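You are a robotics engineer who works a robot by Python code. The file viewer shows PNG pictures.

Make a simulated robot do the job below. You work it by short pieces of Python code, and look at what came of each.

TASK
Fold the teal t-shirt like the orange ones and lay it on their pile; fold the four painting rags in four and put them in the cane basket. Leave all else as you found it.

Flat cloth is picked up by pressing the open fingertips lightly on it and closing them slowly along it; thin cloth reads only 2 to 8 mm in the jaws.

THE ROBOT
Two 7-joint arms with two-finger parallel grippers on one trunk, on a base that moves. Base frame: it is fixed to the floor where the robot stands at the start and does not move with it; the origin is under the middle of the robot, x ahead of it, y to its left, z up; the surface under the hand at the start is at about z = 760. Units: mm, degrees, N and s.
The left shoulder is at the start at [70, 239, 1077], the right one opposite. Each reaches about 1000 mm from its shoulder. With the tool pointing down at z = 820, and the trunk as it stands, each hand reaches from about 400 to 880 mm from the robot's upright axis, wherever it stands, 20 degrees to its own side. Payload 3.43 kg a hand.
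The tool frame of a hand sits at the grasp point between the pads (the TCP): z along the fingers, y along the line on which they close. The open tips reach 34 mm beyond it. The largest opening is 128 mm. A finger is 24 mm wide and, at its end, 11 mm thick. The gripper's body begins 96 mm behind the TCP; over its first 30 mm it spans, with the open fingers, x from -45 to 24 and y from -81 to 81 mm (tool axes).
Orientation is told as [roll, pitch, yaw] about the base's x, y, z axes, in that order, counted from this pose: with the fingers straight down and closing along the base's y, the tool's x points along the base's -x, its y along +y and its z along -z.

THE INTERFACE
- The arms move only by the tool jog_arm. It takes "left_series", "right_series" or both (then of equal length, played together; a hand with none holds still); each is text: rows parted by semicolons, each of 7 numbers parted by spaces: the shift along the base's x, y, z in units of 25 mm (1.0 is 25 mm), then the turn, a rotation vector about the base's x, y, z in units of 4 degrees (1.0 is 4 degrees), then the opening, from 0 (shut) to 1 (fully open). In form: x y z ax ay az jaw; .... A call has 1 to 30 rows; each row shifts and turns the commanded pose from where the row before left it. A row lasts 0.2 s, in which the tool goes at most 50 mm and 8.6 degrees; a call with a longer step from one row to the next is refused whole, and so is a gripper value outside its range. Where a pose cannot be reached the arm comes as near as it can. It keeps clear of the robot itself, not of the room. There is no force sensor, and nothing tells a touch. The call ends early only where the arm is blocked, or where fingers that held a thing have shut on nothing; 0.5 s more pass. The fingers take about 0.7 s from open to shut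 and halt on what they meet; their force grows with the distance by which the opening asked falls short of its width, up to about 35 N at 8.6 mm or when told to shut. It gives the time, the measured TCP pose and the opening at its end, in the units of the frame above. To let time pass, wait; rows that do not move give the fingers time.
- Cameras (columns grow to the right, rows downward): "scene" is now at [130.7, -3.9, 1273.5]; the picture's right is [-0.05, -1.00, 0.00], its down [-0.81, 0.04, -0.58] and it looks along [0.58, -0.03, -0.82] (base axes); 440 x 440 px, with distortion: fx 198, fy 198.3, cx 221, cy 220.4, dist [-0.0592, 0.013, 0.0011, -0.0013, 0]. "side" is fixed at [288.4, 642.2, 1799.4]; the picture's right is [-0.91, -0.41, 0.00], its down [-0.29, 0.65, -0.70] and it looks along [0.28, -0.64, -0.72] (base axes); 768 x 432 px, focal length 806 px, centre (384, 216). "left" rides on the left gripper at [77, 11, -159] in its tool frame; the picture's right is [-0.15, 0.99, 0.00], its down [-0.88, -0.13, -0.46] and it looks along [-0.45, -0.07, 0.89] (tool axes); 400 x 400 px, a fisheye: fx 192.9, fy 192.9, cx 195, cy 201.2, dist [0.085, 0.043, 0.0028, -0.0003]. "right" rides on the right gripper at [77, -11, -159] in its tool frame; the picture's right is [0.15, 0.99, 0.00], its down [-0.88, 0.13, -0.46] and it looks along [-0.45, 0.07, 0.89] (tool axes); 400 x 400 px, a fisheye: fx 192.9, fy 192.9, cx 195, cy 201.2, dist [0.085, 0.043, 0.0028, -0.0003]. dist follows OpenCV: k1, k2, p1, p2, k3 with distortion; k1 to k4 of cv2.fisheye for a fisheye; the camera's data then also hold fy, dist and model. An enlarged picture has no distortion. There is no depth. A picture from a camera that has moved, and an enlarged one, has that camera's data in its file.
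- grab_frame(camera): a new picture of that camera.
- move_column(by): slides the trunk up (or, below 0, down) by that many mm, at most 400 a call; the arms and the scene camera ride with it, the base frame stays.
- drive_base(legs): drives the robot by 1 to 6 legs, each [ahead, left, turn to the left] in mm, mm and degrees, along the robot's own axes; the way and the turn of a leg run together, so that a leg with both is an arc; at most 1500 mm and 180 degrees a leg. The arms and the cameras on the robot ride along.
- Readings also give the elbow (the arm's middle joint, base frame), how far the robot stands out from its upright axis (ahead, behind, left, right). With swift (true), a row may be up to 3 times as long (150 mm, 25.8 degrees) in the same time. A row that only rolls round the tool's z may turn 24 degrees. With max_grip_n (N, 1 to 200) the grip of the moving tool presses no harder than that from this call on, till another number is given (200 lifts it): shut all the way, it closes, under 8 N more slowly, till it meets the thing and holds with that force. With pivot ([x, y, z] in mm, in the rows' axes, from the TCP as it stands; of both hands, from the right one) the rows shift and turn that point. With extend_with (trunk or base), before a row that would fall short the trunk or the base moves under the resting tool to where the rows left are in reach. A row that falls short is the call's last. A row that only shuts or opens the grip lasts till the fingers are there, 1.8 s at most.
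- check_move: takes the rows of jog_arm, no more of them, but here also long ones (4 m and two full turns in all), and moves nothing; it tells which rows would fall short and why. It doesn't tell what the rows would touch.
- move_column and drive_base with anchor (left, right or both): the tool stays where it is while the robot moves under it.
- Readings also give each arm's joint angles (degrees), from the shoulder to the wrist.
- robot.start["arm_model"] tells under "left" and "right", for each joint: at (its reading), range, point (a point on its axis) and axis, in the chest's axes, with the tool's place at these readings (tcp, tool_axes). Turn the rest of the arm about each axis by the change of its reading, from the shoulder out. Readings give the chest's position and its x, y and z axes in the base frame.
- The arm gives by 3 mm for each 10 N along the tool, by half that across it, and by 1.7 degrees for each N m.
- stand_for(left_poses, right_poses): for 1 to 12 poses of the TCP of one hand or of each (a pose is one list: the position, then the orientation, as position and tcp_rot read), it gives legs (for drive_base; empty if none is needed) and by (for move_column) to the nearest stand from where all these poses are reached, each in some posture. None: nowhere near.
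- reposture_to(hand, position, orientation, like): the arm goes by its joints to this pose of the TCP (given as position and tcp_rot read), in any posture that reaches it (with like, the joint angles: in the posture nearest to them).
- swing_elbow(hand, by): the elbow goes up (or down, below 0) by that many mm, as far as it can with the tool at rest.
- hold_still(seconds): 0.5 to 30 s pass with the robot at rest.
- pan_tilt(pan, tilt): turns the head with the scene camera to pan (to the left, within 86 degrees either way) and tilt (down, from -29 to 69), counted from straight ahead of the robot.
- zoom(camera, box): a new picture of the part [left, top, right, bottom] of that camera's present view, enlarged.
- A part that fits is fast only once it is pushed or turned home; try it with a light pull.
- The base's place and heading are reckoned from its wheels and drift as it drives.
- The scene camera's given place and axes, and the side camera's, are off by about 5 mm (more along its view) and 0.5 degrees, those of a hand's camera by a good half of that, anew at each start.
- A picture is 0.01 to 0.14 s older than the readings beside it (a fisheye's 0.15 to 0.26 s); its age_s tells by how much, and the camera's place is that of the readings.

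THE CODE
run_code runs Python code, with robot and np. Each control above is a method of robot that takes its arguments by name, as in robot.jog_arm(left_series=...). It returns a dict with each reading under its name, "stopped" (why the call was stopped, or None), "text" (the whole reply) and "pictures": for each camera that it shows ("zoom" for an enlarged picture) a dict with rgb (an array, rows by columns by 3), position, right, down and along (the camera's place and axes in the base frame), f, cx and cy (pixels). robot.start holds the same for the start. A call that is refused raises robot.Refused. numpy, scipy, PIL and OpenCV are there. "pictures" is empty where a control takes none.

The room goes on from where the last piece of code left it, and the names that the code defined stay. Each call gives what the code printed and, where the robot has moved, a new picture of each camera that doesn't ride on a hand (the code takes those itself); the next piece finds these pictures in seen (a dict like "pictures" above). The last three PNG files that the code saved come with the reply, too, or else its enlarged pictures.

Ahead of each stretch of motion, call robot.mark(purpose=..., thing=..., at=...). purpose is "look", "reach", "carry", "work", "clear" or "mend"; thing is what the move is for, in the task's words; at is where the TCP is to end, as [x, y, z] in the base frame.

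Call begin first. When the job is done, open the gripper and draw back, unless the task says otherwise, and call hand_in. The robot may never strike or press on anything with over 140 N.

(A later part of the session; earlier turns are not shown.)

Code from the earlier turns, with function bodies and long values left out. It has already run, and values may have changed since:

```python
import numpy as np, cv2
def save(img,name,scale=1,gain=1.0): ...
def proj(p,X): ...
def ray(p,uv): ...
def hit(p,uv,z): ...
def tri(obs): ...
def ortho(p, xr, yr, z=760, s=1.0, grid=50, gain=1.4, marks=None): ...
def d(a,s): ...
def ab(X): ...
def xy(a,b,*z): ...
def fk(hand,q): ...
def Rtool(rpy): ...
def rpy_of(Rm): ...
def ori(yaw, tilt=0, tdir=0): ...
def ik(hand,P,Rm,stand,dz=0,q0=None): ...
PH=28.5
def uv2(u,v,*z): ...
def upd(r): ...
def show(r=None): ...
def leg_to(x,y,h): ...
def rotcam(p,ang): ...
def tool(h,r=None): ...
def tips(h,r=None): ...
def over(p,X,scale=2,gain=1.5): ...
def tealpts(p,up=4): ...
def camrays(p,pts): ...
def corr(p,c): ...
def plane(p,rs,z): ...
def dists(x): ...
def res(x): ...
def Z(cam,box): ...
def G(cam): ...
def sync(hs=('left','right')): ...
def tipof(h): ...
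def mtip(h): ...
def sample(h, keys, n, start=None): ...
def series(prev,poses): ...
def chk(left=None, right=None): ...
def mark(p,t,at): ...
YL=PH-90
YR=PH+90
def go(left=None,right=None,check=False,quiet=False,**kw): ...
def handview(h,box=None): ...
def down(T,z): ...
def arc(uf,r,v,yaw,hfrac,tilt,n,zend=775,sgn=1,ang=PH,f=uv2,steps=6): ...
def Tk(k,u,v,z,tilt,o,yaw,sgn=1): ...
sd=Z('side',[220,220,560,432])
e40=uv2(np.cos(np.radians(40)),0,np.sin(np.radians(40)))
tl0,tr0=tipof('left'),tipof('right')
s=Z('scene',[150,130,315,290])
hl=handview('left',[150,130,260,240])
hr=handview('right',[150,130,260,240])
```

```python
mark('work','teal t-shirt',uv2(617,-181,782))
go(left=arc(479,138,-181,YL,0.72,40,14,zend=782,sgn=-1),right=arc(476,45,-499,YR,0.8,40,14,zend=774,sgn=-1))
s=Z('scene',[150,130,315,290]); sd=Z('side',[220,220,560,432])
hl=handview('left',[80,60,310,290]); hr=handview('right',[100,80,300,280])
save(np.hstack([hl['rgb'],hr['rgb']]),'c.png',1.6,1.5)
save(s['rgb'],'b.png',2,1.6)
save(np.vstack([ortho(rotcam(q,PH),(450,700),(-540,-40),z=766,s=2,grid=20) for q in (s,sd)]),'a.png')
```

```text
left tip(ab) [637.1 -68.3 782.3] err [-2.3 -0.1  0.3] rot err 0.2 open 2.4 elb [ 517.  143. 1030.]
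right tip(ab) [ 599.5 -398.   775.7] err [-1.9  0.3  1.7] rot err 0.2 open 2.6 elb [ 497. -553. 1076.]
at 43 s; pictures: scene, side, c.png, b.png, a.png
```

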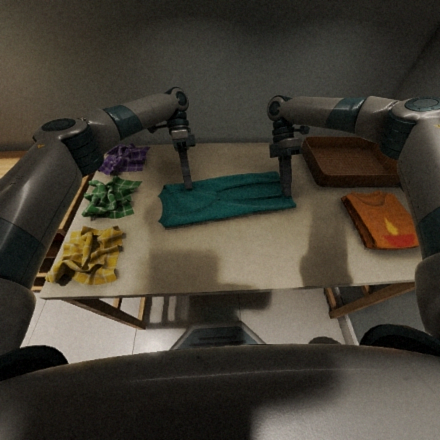

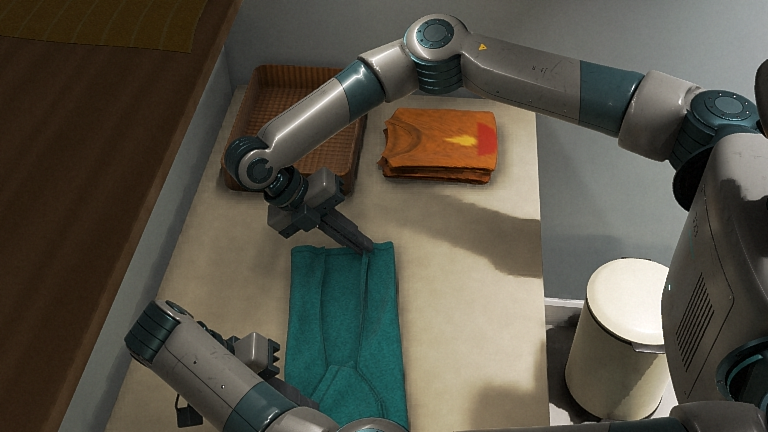

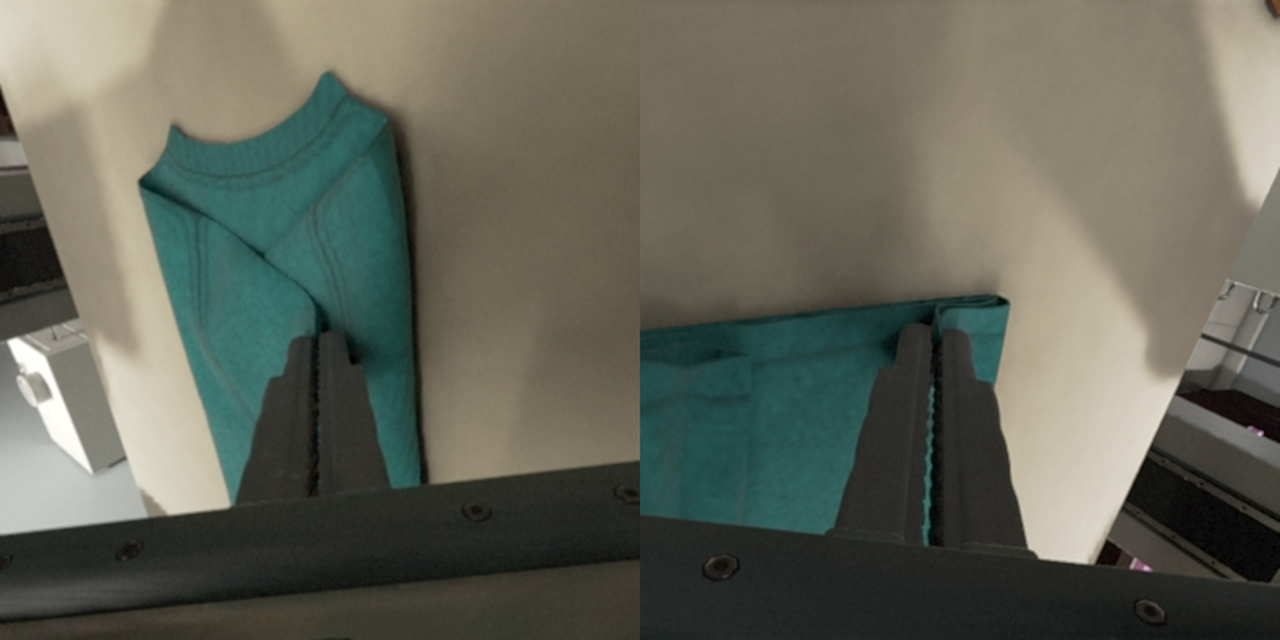

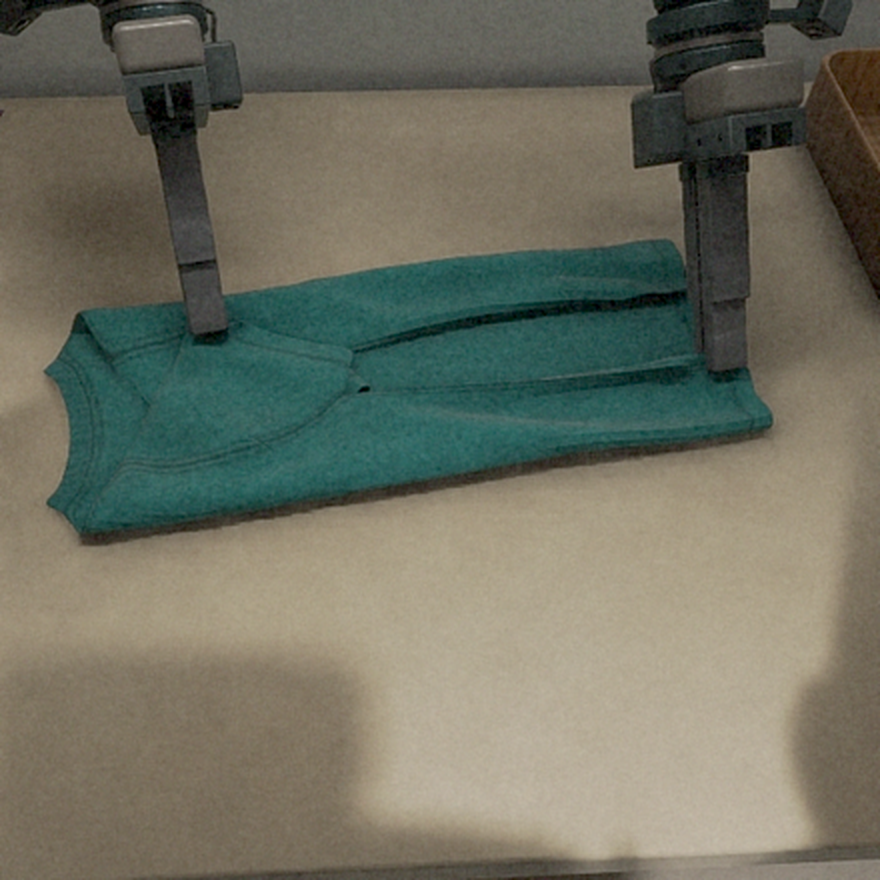

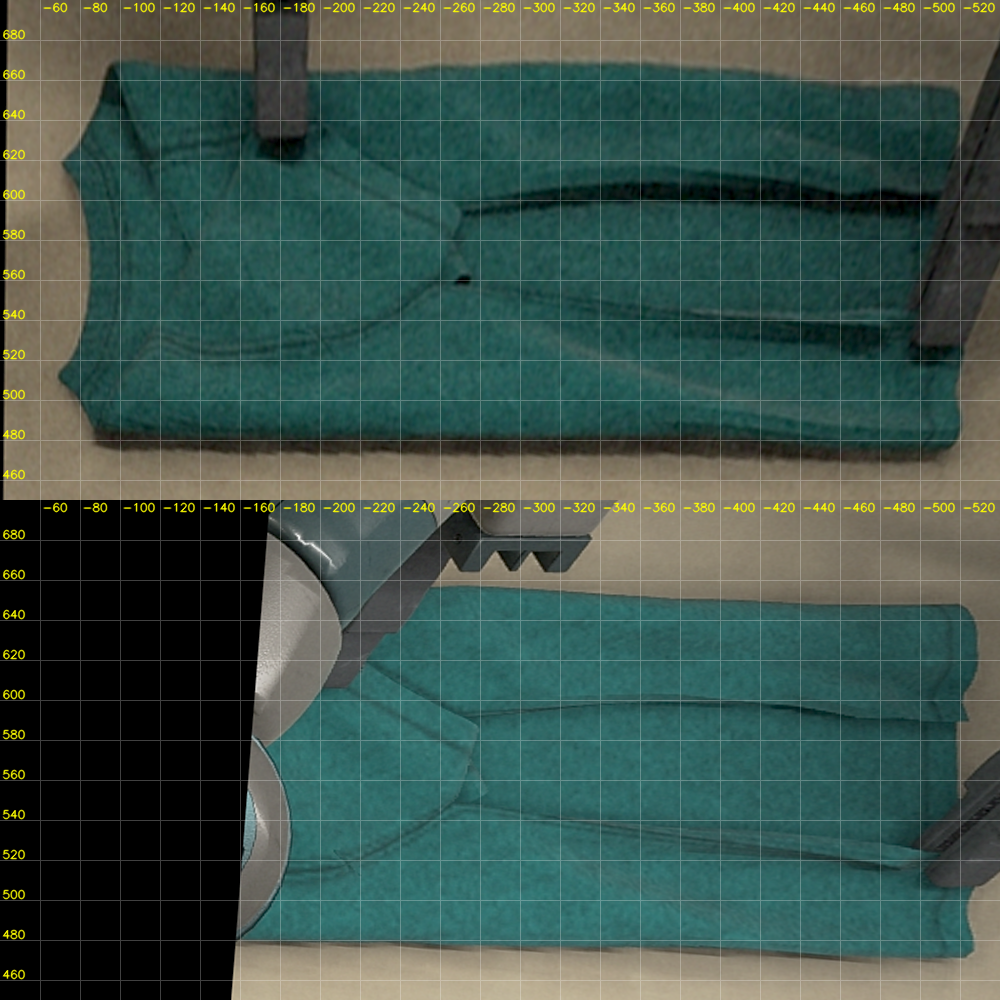

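```python
mark('clear','teal t-shirt',uv2(660,-170,830))
em=uv2(-np.cos(np.radians(40)),0,np.sin(np.radians(40)))
tl0,tr0=tipof('left'),tipof('right')+uv2(7,0,0)
go(left=[(1,tl0,None,0),(3,tl0+em*7,None,18),(7,tl0+em*7+uv2(38,0,8),ori(YL,-28,PH),20),(10,uv2(665,-165,830),ori(YL-10,-12,PH),30)],
   right=[(1,tr0,None,0),(3,tr0+em*7,None,18),(7,tr0+em*7+uv2(32,0,8),ori(YR,-28,PH),20),(10,uv2(560,-465,830),ori(YR-12,-12,PH),30)])
s=Z('scene',[150,140,315,260]); sd=Z('side',[260,220,460,432])
save(s['rgb'],'b.png',2,1.6); save(sd['rgb'],'c.png',1.3,1.5)
hl=handview('left',[110,60,300,250]); hr=handview('right',[100,80,300,280])
save(np.hstack([hl['rgb'],hr['rgb']]),'a.png',1.6,1.5)
for st_ab,h in [((40,-165),-12),((40,-165),-22),((70,-175),-17)]:
    st=(*xy(*st_ab),h); print('stand',st_ab,h)
    for hand,P,Rm in [('left',uv2(640,-90,796),ori(PH-180)),('right',uv2(500,-90,796),ori(PH)),
                      ('left',uv2(640,-505,815)+34*np.array([0,0,0]),ori(PH-180,20,PH+90)),('right',uv2(500,-505,815),ori(PH,30,PH+90)),
                      ('left',uv2(640,-505,796),ori(PH-180)),('right',uv2(500,-505,796),ori(PH)),
                      ('left',xy(590,-615,840),ori(18-90,20,18-90)),('right',xy(590,-760,840),ori(18+90,10,18-90)),
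                      ('left',xy(400,-615,1050),ori(18-90,20,18-90)),('right',xy(400,-760,1050),ori(18+90,10,18-90))]:
        q,e,pts=ik(hand,P,Rm,st,0); print(hand,round(e,1),q.round(0),ab(pts[3]).round(0))
```

```text
left tip(ab) [681.3 -43.5 831.4] err [-2.6  0.3  1.4] rot err 0.3 open 29.5 elb [ 503.  215. 1098.]
right tip(ab) [ 631.8 -357.5  831.6] err [-1.9  0.4  1.6] rot err 0.2 open 30.1 elb [ 464. -599. 1160.]
stand (40, -165) -12
left 0.0 [  94.   84. -102.  124.   86.  -84.  -99.] [ 503.  329. 1070.]
right 99.2 [ 80. -20. -90.  93.  80. -82.  72.] [ 404. -452. 1007.]
left 0.0 [  91.   14.  -99.   61.   94. -103.  -93.] [ 626. -145. 1074.]
right 0.0 [ 79.  14. -81.  79. 107. -82.  23.] [ 304. -684. 1000.]
left 0.0 [ 89.  27. -96.  80.  91. -84. -86.] [ 648.  -55. 1065.]
right 0.0 [ 88.   7. -93.  87.  88. -86.  40.] [ 340. -645. 1054.]
left 0.0 [ 89.   7. -91.  74.  87. -69.   8.] [ 603. -196. 1068.]
right 0.0 [ 94.  25. -98.  65.  86. -87. -80.] [ 253. -741. 1094.]
left 0.0 [107.  -2. -80.  87.  97. -83.  32.] [ 551. -239. 1206.]
right 0.0 [ 108.   47.  -85.   96.   96. -111.  -71.] [  93. -811. 1175.]
stand (40, -165) -22
left 0.0 [  94.  100. -100.  128.   85.  -85. -102.] [ 491.  324. 1061.]
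right 155.3 [ 76. -20. -90.  98.  76. -79.  67.] [ 344. -507.  978.]
left 0.0 [  91.   31.  -98.   75.   95. -103.  -86.] [ 666. -134. 1076.]
right 0.0 [ 80.  -1. -81.  66. 106. -86.  15.] [ 285. -641. 1003.]
left 0.0 [ 90.  42. -97.  90.  90. -84. -81.] [ 678.  -50. 1069.]
right 0.0 [ 88.  -6. -93.  77.  89. -86.  32.] [ 311. -610. 1054.]
left 0.0 [ 90.  21. -91.  86.  85. -69.  15.] [ 644. -200. 1070.]
right 0.0 [ 93.   7. -98.  48.  87. -87. -89.] [ 254. -688. 1088.]
left 0.0 [107.  10. -81.  96.  96. -84.  39.] [ 587. -260. 1205.]
right 0.0 [ 108.   33.  -85.   87.   95. -107.  -75.] [  81. -784. 1189.]
stand (70, -175) -17
left 0.0 [  94.   95. -101.  131.   85.  -85.  -98.] [ 508.  332. 1064.]
right 129.7 [ 77. -20. -90.  99.  77. -81.  73.] [ 404. -490.  985.]
left 0.0 [  91.   25.  -98.   77.   95. -103.  -83.] [ 682. -131. 1074.]
right 0.0 [ 79.  10. -82.  82. 106. -82.  24.] [ 309. -692.  998.]
left 0.0 [ 90.  36. -96.  92.  90. -84. -78.] [ 695.  -48. 1069.]
right 0.0 [ 88.   3. -93.  89.  88. -87.  41.] [ 347. -651. 1053.]
left 0.0 [ 90.  15. -91.  86.  84. -69.  18.] [ 657. -203. 1070.]
right 0.0 [ 94.  21. -98.  68.  86. -88. -78.] [ 254. -751. 1095.]
left 0.0 [108.   3. -80.  96.  97. -83.  40.] [ 594. -263. 1211.]
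right 0.0 [ 108.   43.  -83.   98.   97. -110.  -70.] [  94. -817. 1178.]
at 46 s; pictures: scene, side, b.png, c.png, a.png
```

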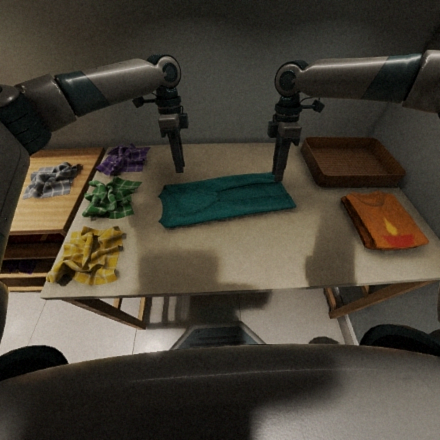

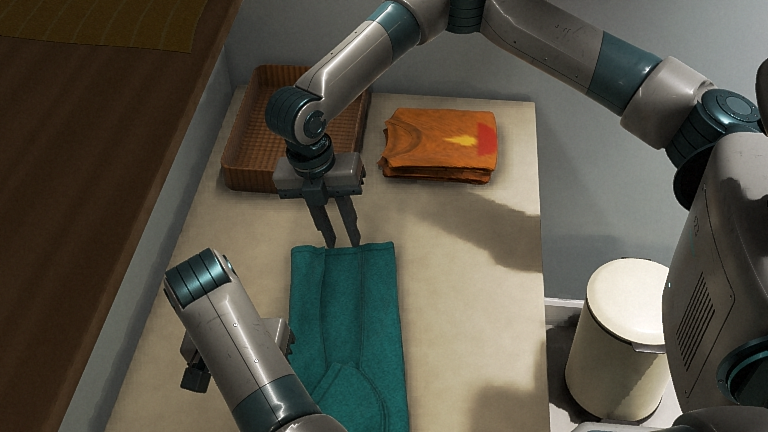

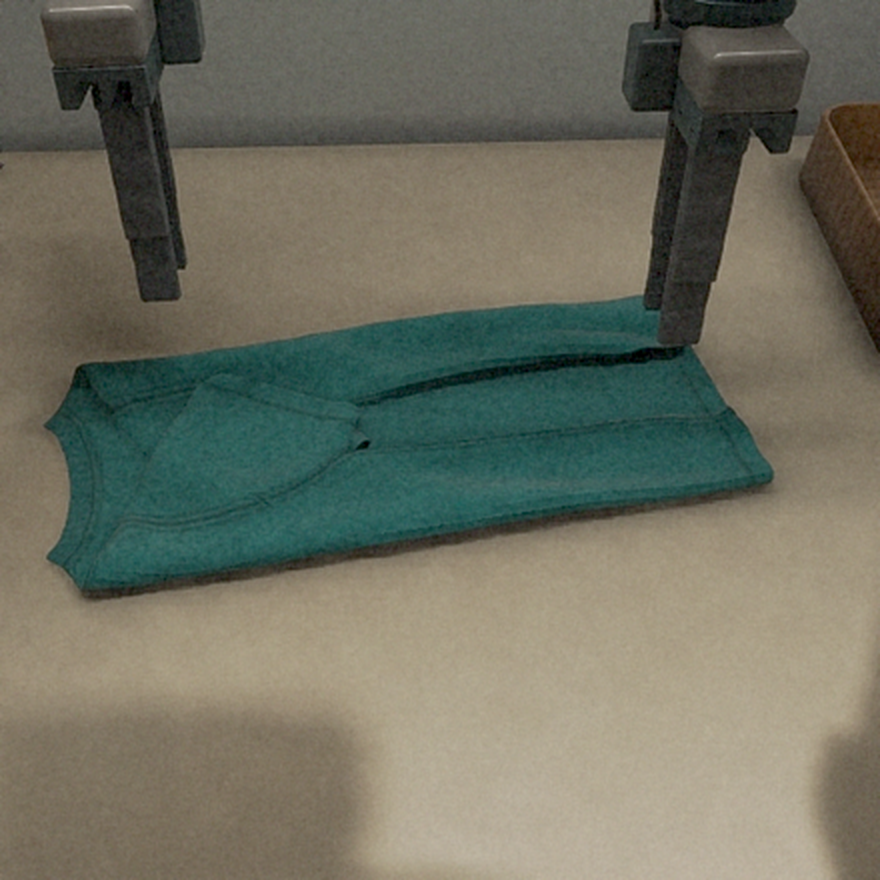

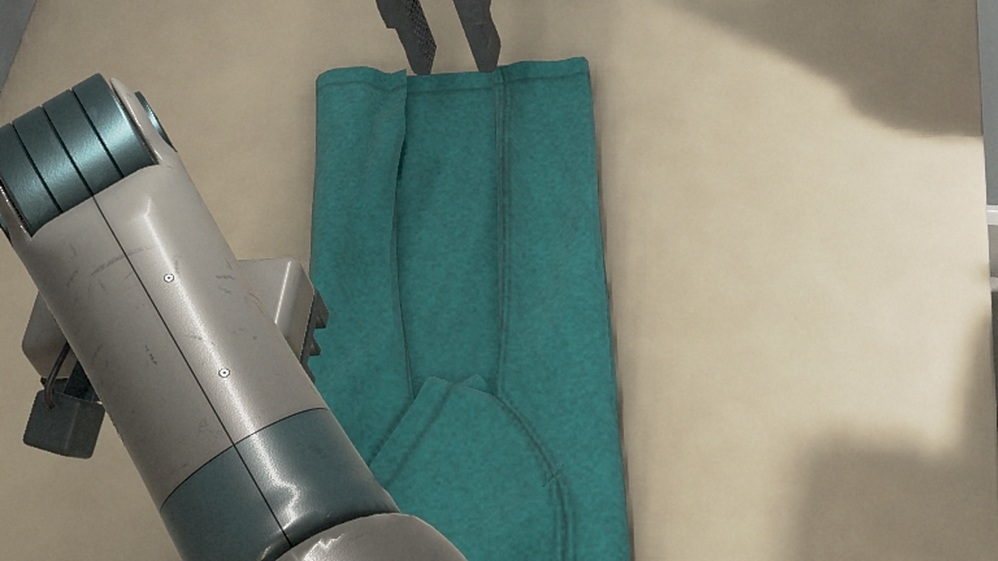

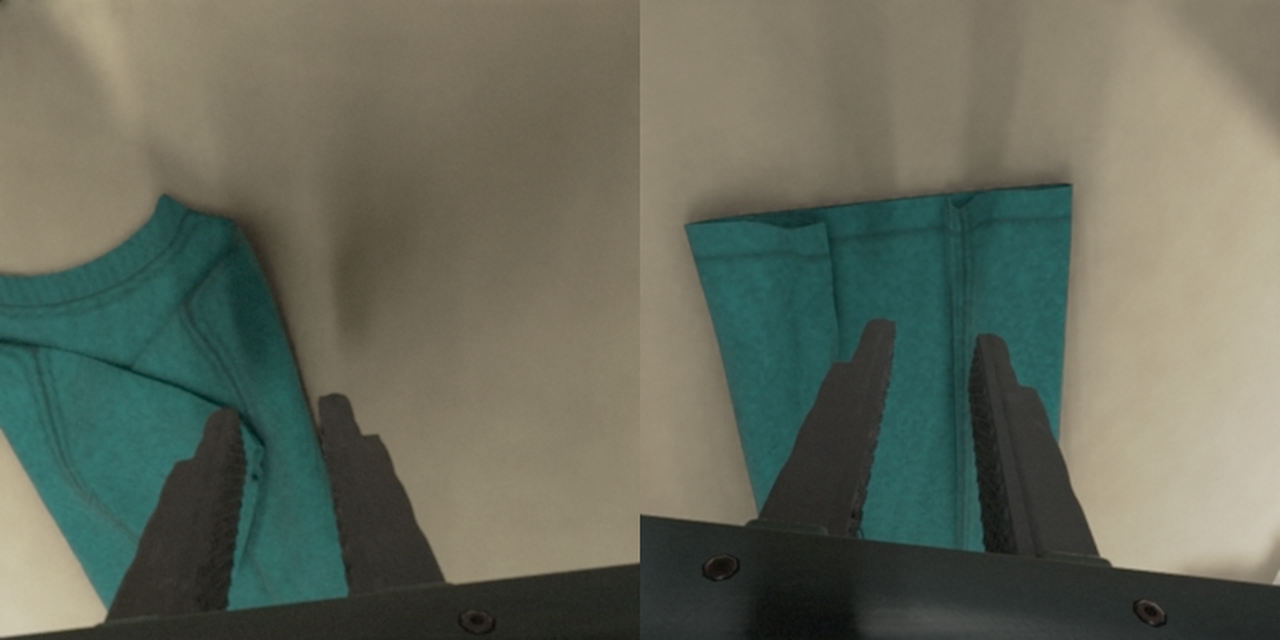

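```python
for st_ab,h in [((25,-150),19),((40,-160),10),((50,-160),5),((60,-150),10),((70,-160),10)]:
    st=(*xy(*st_ab),h); print('stand',st_ab,h)
    for hand,P,Rm in [('left',uv2(632,-503,796),ori(PH-180)),('right',uv2(497,-503,796),ori(PH)),
                      ('left',uv2(638,-85,806),ori(PH-180,15,PH-90)),('right',uv2(500,-85,806),ori(PH,15,PH-90)),('right',uv2(500,-85,796),ori(PH))]:
        q,e,pts=ik(hand,P,Rm,st,0); print('  ',hand,round(e,1),q.round(0),ab(pts[3]).round(0))
# wall on the right
sw=Z('side',[500,80,768,340]); save(sw['rgb'],'a.png',1.3,1.4)
sr=Z('scene',[300,90,440,350]); save(sr['rgb'],'b.png',2,1.8)
sb=Z('side',[660,250,768,432]); save(sb['rgb'],'c.png',1.3,1.6)
```

```text
stand (25, -150) 19
   left 28.0 [  86.  -20.  -90.   39.   86.  -85. -111.] [ 487.  -84. 1045.]
   right 0.0 [ 88.  50. -94. 114.  87. -86.  54.] [ 403. -695. 1059.]
   left 0.0 [  85.   43.  -89.  102.   92.  -74. -112.] [ 428.  359. 1045.]
   right 0.0 [ 91. -11. -97.  87.  91. -98.  88.] [ 513. -270. 1077.]
   right 0.0 [ 87.  -3. -93.  95.  87. -88.  88.] [ 526. -332. 1048.]
stand (40, -160) 10
   left 0.0 [  88.   -8.  -95.   50.   92.  -85. -103.] [ 547.  -88. 1058.]
   right 0.0 [ 88.  37. -93. 109.  87. -86.  53.] [ 399. -693. 1055.]
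   left 0.0 [  87.   58.  -92.  112.   92.  -72. -108.] [ 447.  371. 1057.]
   right 13.5 [  84.  -20.  -90.   83.   83. -105.   84.] [ 488. -290. 1031.]
   right 0.0 [ 87. -14. -93.  88.  88. -87.  84.] [ 499. -333. 1050.]
stand (50, -160) 5
   left 0.0 [ 89.   1. -95.  61.  92. -85. -96.] [ 586.  -70. 1060.]
   right 0.0 [ 88.  31. -93. 107.  87. -87.  52.] [ 393. -689. 1054.]
   left 0.0 [  88.   66.  -94.  117.   91.  -71. -106.] [ 458.  378. 1063.]
   right 44.1 [  84.  -20.  -90.   87.   82. -102.   83.] [ 485. -329. 1031.]
   right 0.0 [ 87. -20. -94.  86.  88. -87.  82.] [ 487. -332. 1051.]
stand (60, -150) 10
   left 0.0 [ 88.  -8. -95.  54.  92. -85. -99.] [ 567.  -78. 1059.]
   right 0.0 [ 87.  40. -93. 113.  87. -86.  55.] [ 406. -697. 1055.]
   left 0.0 [  87.   58.  -93.  116.   91.  -72. -105.] [ 465.  383. 1059.]
   right 5.6 [  83.  -20.  -90.   86.   83. -106.   87.] [ 507. -280. 1028.]
   right 0.0 [ 87. -13. -93.  93.  87. -88.  88.] [ 521. -333. 1048.]
stand (70, -160) 10
   left 0.0 [ 89.  -6. -95.  59.  92. -85. -96.] [ 583.  -71. 1060.]
   right 0.0 [ 87.  39. -93. 115.  86. -87.  57.] [ 419. -704. 1054.]
   left 0.0 [  88.   60.  -93.  118.   90.  -71. -105.] [ 465.  382. 1060.]
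   right 13.9 [  83.  -20.  -90.   87.   83. -105.   89.] [ 517. -290. 1028.]
   right 0.0 [ 87. -14. -93.  93.  87. -88.  89.] [ 529. -332. 1048.]
at 46 s; pictures: a.png, b.png, c.png
```

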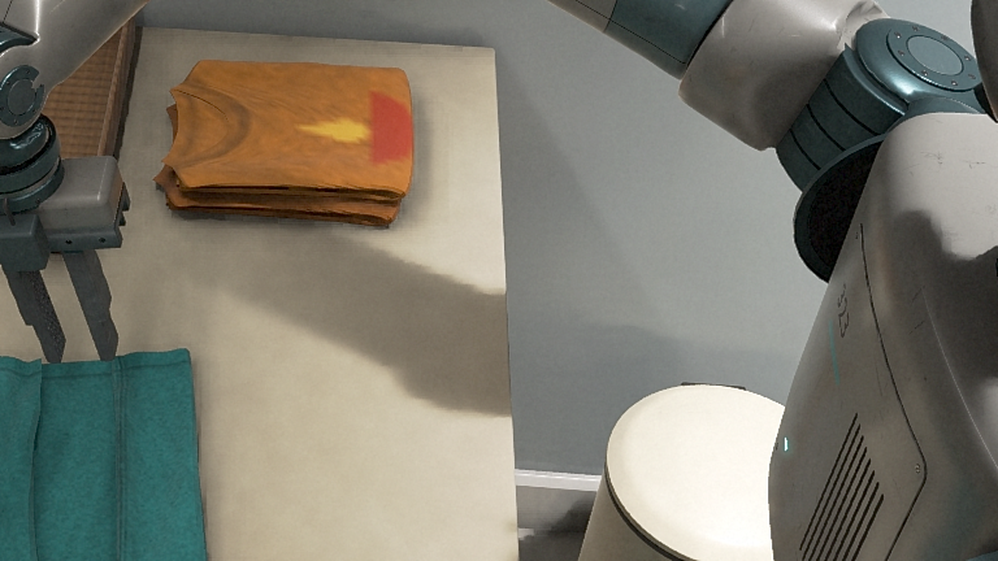

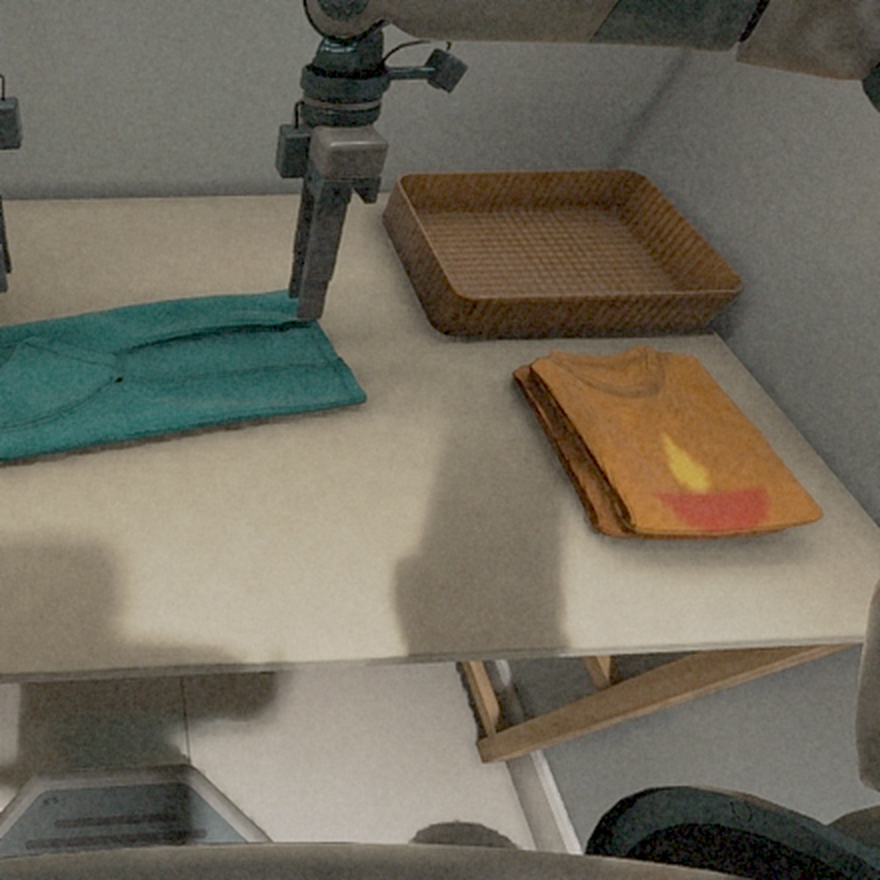

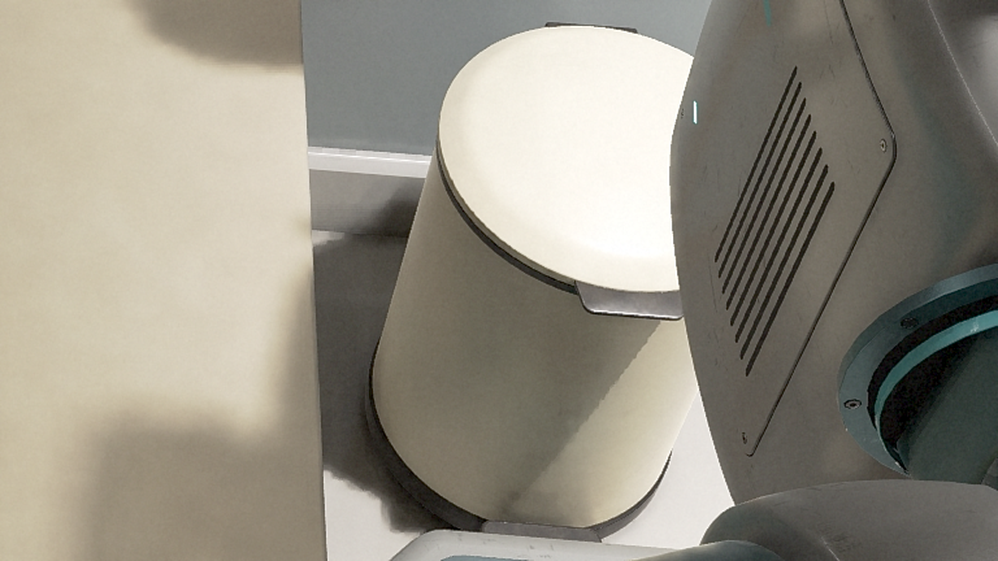

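```python
print('skirt',ab(hit(sb,d((340,232),1.3),0)),ab(hit(sr,d((540,840),2),0)),ab(hit(sr,d((508,765),2),0)),'base',[ab(hit(sb,d((520,536),1.3),z)) for z in(200,300)])
mark('reach','teal t-shirt',uv2(632,-503,758))
tx,ty=xy(38,-150)
r=upd(robot.drive_base(legs=[leg_to(tx,ty,11)])); show(); sync()
YF=PH-180; YN=PH
go(left=[(10,uv2(634,-485,818),ori(YF+8),36),(13,uv2(632,-503,785),ori(YF,4,PH+90),36)],
   right=[(8,uv2(497,-505,820),ori(YN+18),36),(13,uv2(495,-505,785),ori(YN,4,PH+90),36)])
show()
hl=handview('left'); hr=handview('right')
save(np.hstack([over(hl,down(tips('left'),763)),over(hr,down(tips('right'),763))]),'a.png')
save(np.hstack([ortho(rotcam(q,PH),(440,690),(-560,-400),z=763,s=3,grid=20) for q in (hl,hr)]),'b.png')
```

```text
skirt [ 142.9 -872.9    0. ] [ 196.  -880.6    0. ] [ 312.8 -870.8    0. ] base [array([  64.6, -458. ,  200. ]), array([  90.6, -396.9,  300. ])]
left [716.8, 91.1, 864.1] [-12.1, -2.0, -79.7] open 29.5 q [93.3, 21.0, -92.2, 74.6, 104.0, -95.3, -36.4] elb(ab) [ 564.  144. 1098.]
right [722.1, -226.7, 864.5] [11.9, 2.4, 98.4] open 30.1 q [104.7, 33.7, -109.9, 91.1, 110.6, -87.0, -34.7] elb(ab) [ 406. -657. 1160.]
base [85.5, -130.9, 10.4] t 47.7 chest [88.7, -129.9, 1075.1]
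left tip(ab) [ 711.2 -383.3  784.7] err [ 0.1 -0.2 -0.3] rot err 0.2 open 36.5 elb [ 520. -121. 1071.]
right tip(ab) [ 576.5 -409.4  785.2] err [-0.1 -0.1  0.2] rot err 0.2 open 36.1 elb [ 383. -682. 1166.]
left [796.8, -142.8, 818.6] [-4.2, -0.1, -151.4] open 36.5 q [89.7, -15.5, -93.9, 38.1, 91.5, -91.2, -108.4] elb(ab) [ 520. -121. 1071.]
right [677.1, -209.7, 819.1] [3.9, 0.2, 28.5] open 36.1 q [107.0, 38.0, -116.9, 109.2, 100.4, -67.7, 47.8] elb(ab) [ 383. -682. 1166.]
base [85.6, -130.9, 10.4] t 50.8 chest [88.5, -131.0, 1075.3]
at 51 s; pictures: scene, side, a.png, b.png
```

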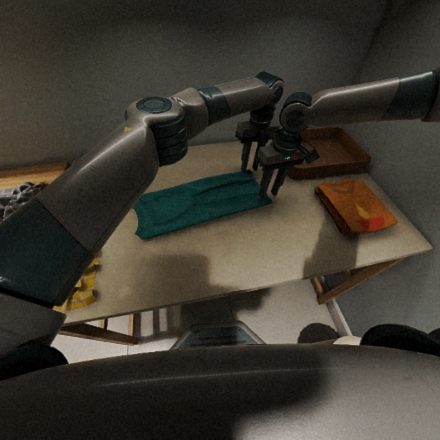

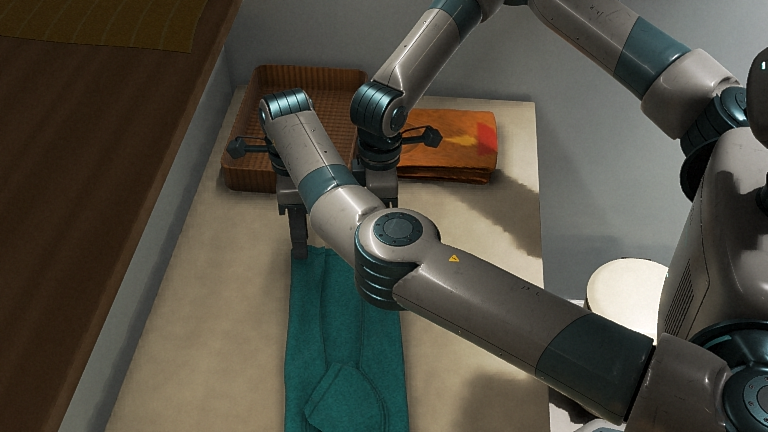

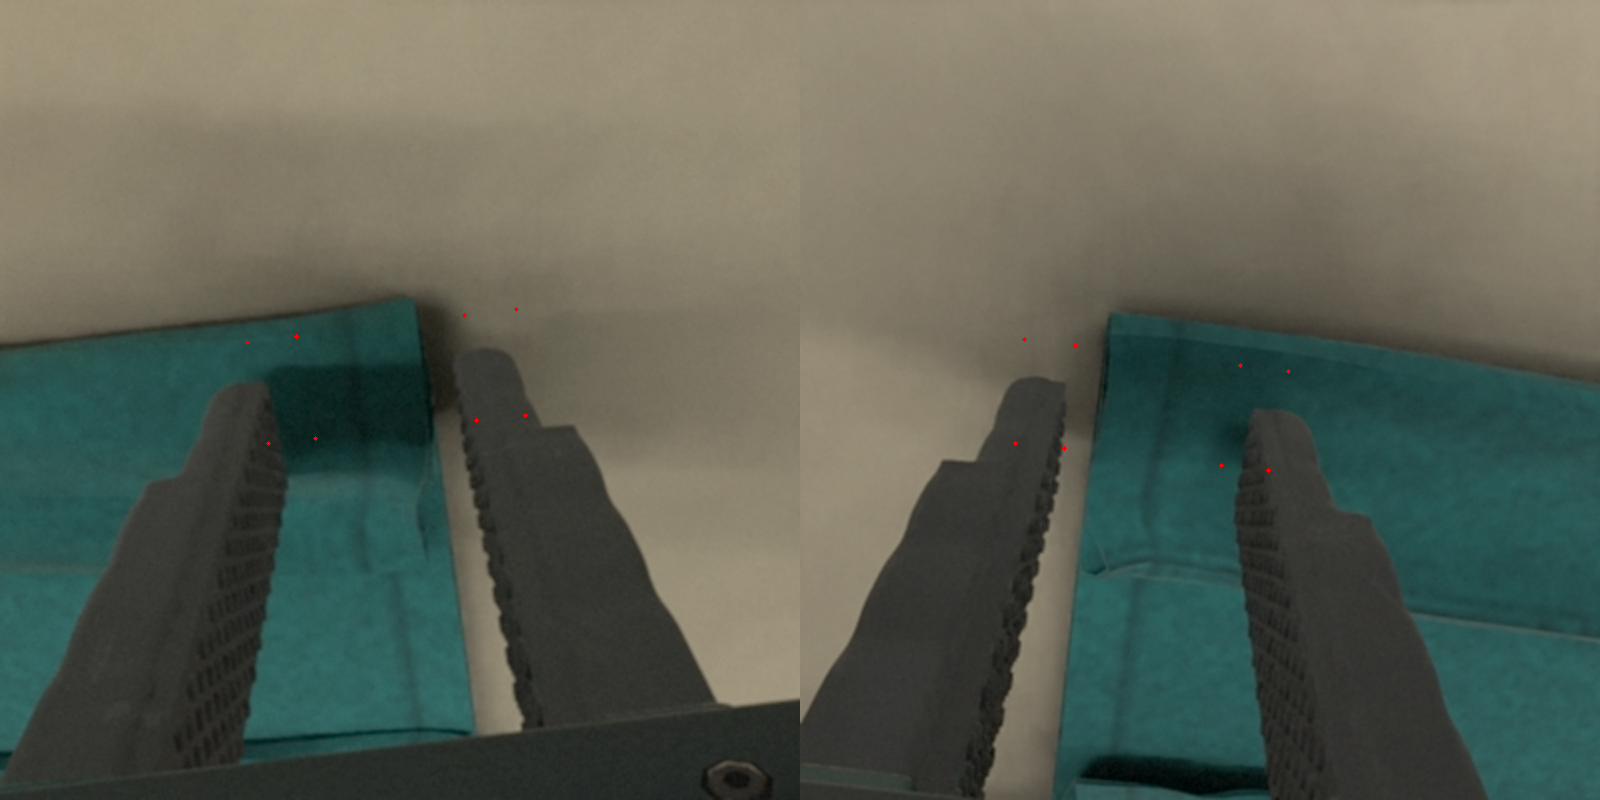

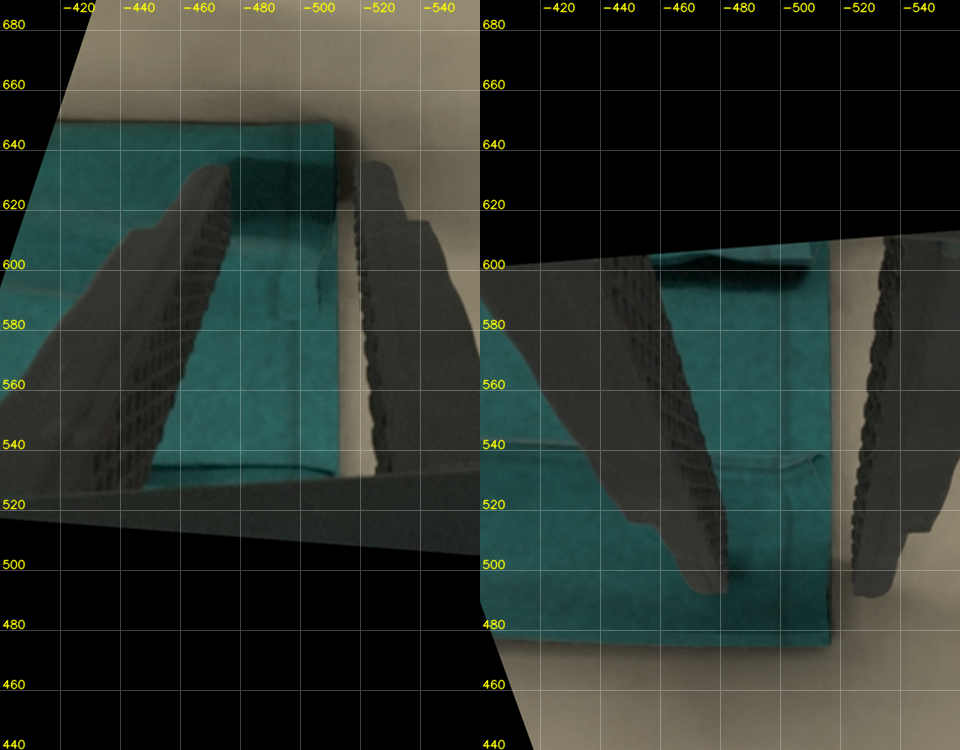

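```python
go(left=[(4,uv2(630,-498,762),ori(YF,7,PH+90),36),(5,uv2(630,-498,761),None,36),(6,uv2(630,-495,761),None,36),(12,uv2(630,-483,761.5),None,0),(13,None,None,0)],
   right=[(4,uv2(496,-502.5,762),ori(YN,7,PH+90),36),(5,uv2(496,-502.5,761),None,36),(6,uv2(496,-499.5,761),None,36),(12,uv2(496,-487.5,761.5),None,0),(13,None,None,0)])
hl=handview('left',[150,130,260,240]); hr=handview('right',[150,130,260,240])
save(np.hstack([hl['rgb'],hr['rgb']]),'a.png',1.8,1.6)
save(Z('scene',[225,155,295,225])['rgb'],'b.png',2,1.7)
```

```text
left tip(ab) [ 705.6 -366.   764.4] err [ 0.7 -2.1  2.9] rot err 0.2 open 7.4 elb [ 526. -112. 1059.]
right tip(ab) [ 574.9 -392.8  763.4] err [ 0.7 -0.7  1.9] rot err 0.2 open 3.6 elb [ 389. -682. 1146.]
at 59 s; pictures: scene, side, a.png, b.png
```

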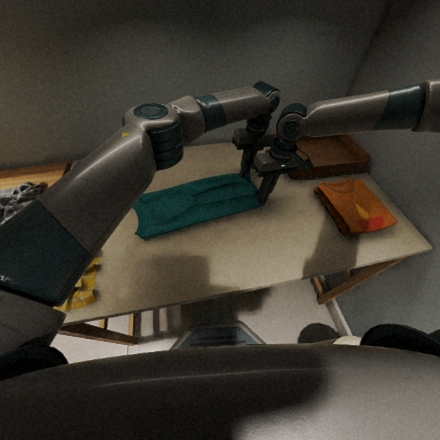

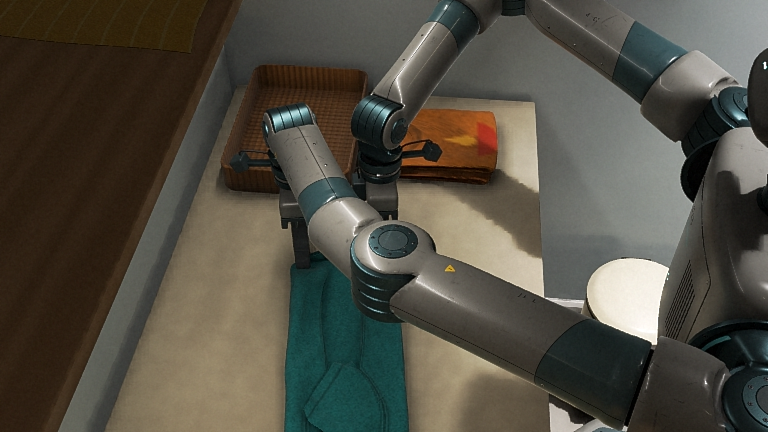

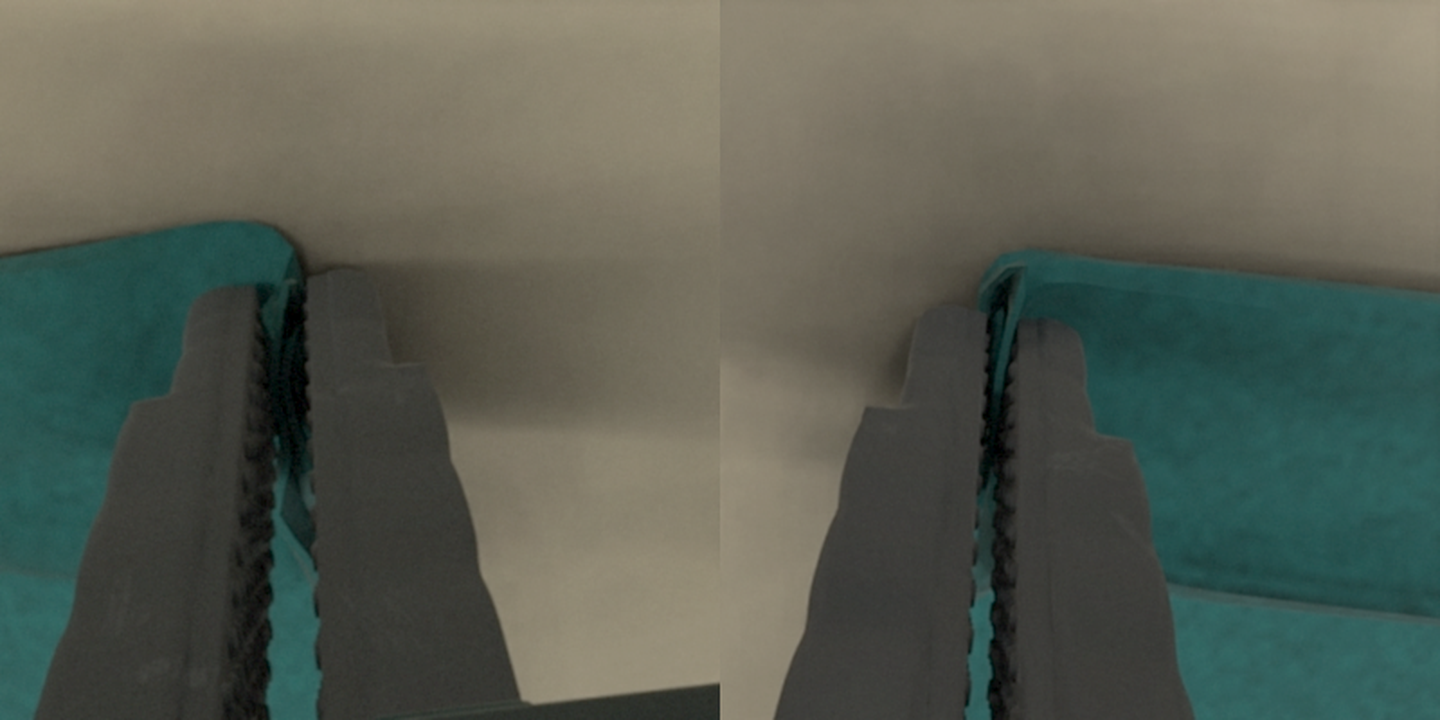

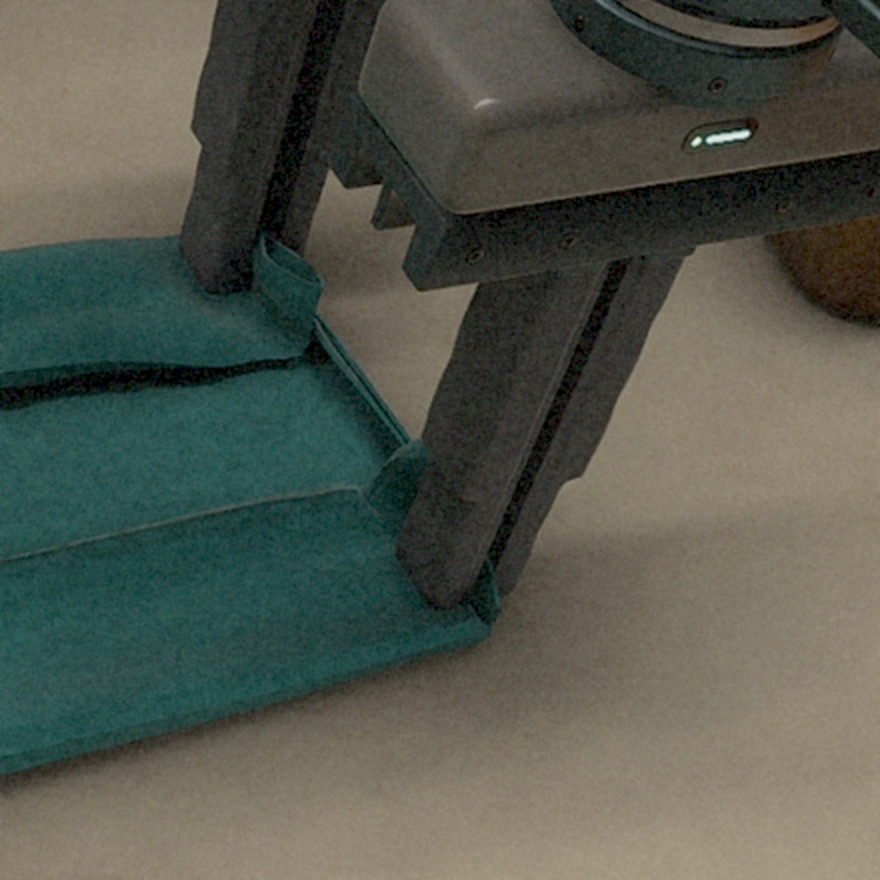

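```python
mark('work','teal t-shirt',uv2(636,-114,779))
def harc(u0,u1,v0,v1,yaw,n=20,h=145,zend=779,t0=7,t1=-12,steps=8):
    ks=[]
    for i in range(1,steps+1):
        t=i/steps; a=np.pi*t; s=(1-np.cos(a))/2
        ks.append((n*t,uv2(u0+(u1-u0)*s,v0+(v1-v0)*s,763+h*np.sin(a)+(zend-763)*t),ori(yaw,t0+(t1-t0)*t,PH+90),0))
    return ks
go(left=harc(630,636,-483,-112,YF),right=harc(496,502,-487.5,-112,YN))
s=Z('scene',[120,140,290,270]); save(s['rgb'],'b.png',2,1.6)
hl=handview('left',[110,100,290,280]); hr=handview('right',[110,100,290,280])
save(np.hstack([hl['rgb'],hr['rgb']]),'a.png',1.8,1.6)
save(Z('side',[240,300,460,432])['rgb'],'c.png',1.2,1.5)
```

```text
left tip(ab) [645.7   2.2 779.6] err [ 0.  -0.2  0.6] rot err 0.1 open 4.6 elb [ 470.  352. 1053.]
right tip(ab) [513.3 -20.7 779.5] err [-0.8  0.4  0.5] rot err 0.2 open 3.6 elb [ 473. -276. 1182.]
at 64 s; pictures: scene, side, b.png, a.png, c.png
```

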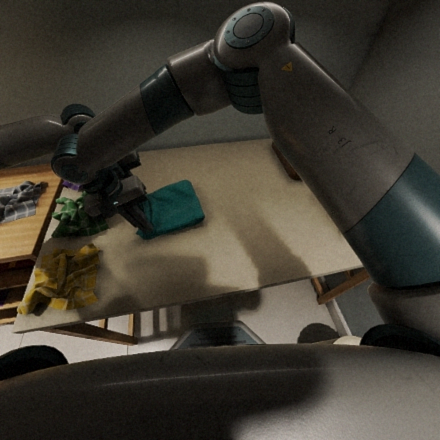

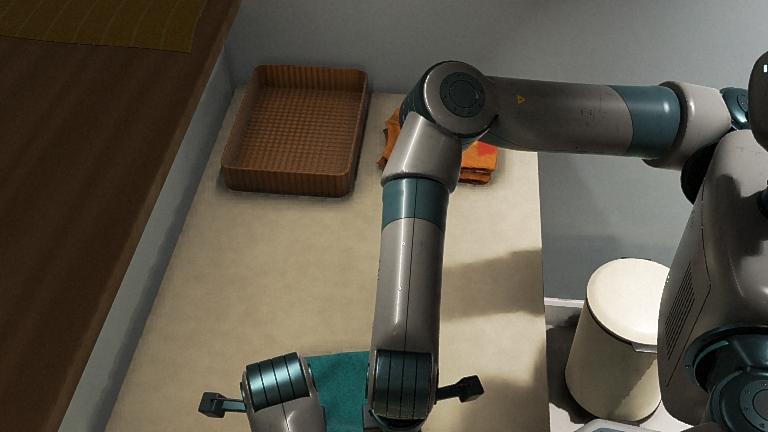

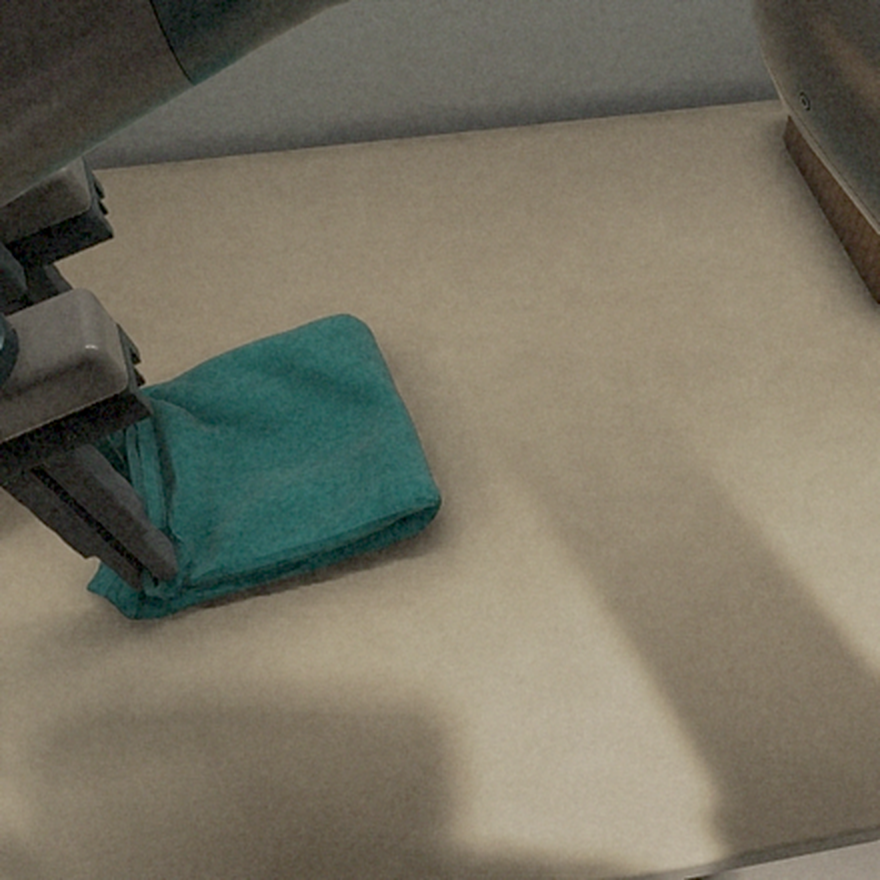

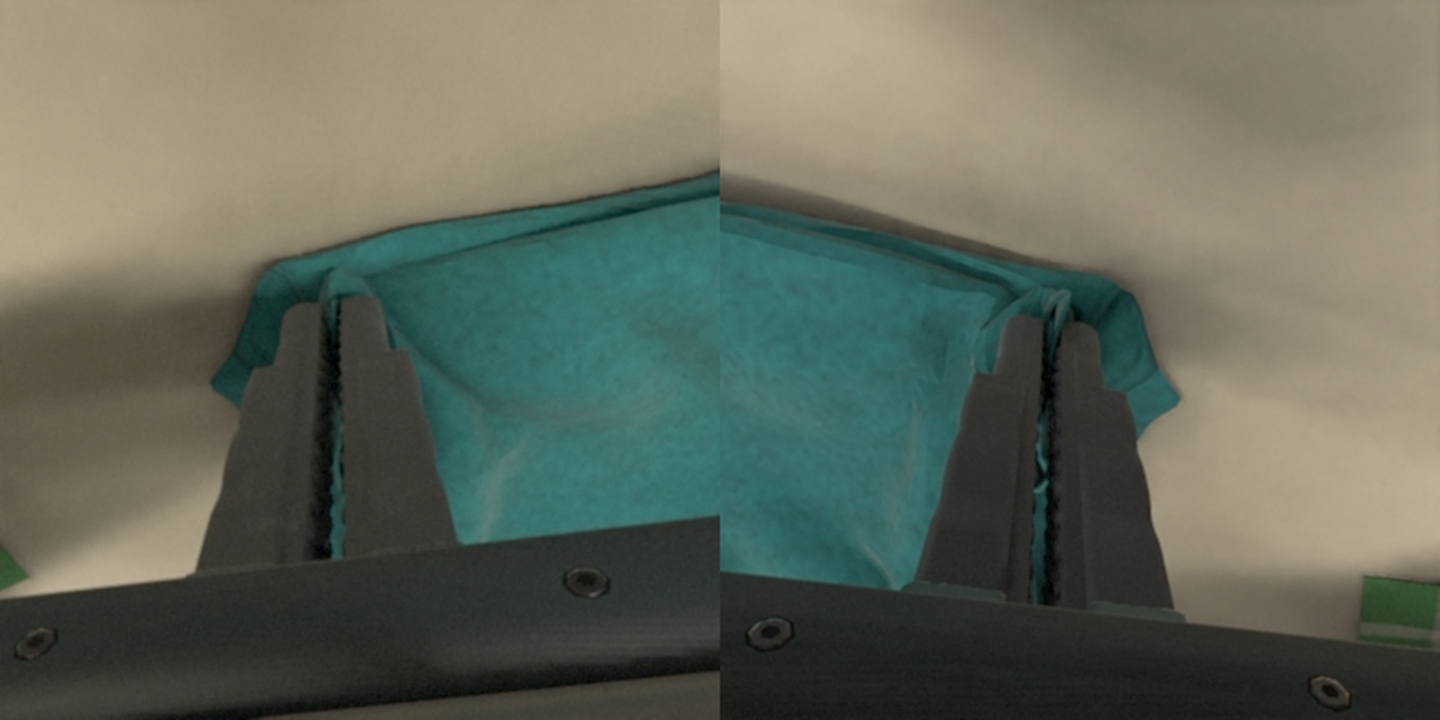

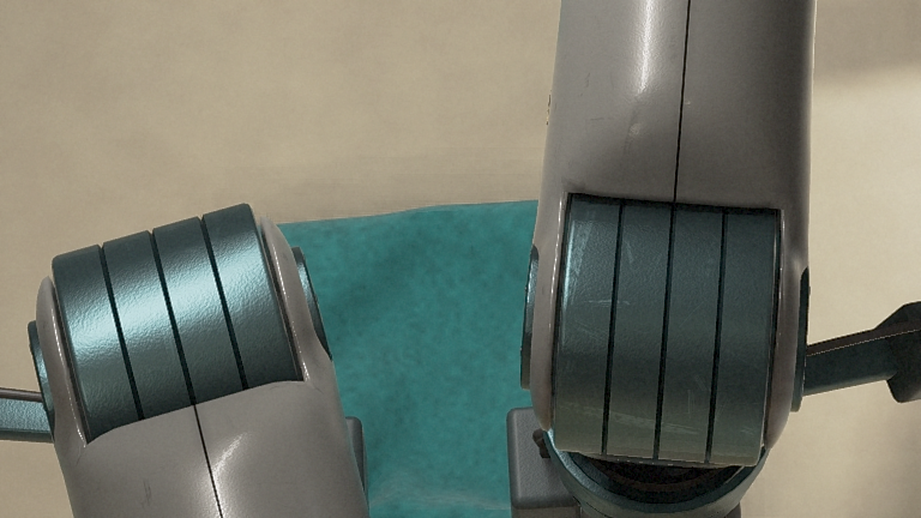

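```python
s4=Z('scene',[125,170,215,250]); save(s4['rgb'],'b.png',2,1.8)
save(np.hstack([ortho(rotcam(q,PH),(450,690),(-310,-50),z=z,s=2.2,grid=20) for q,z in ((s4,772),(Z('left',[140,120,340,280]),768),(Z('right',[60,120,260,280]),768))]),'a.png')
```

```text
at 64 s; pictures: b.png, a.png
```

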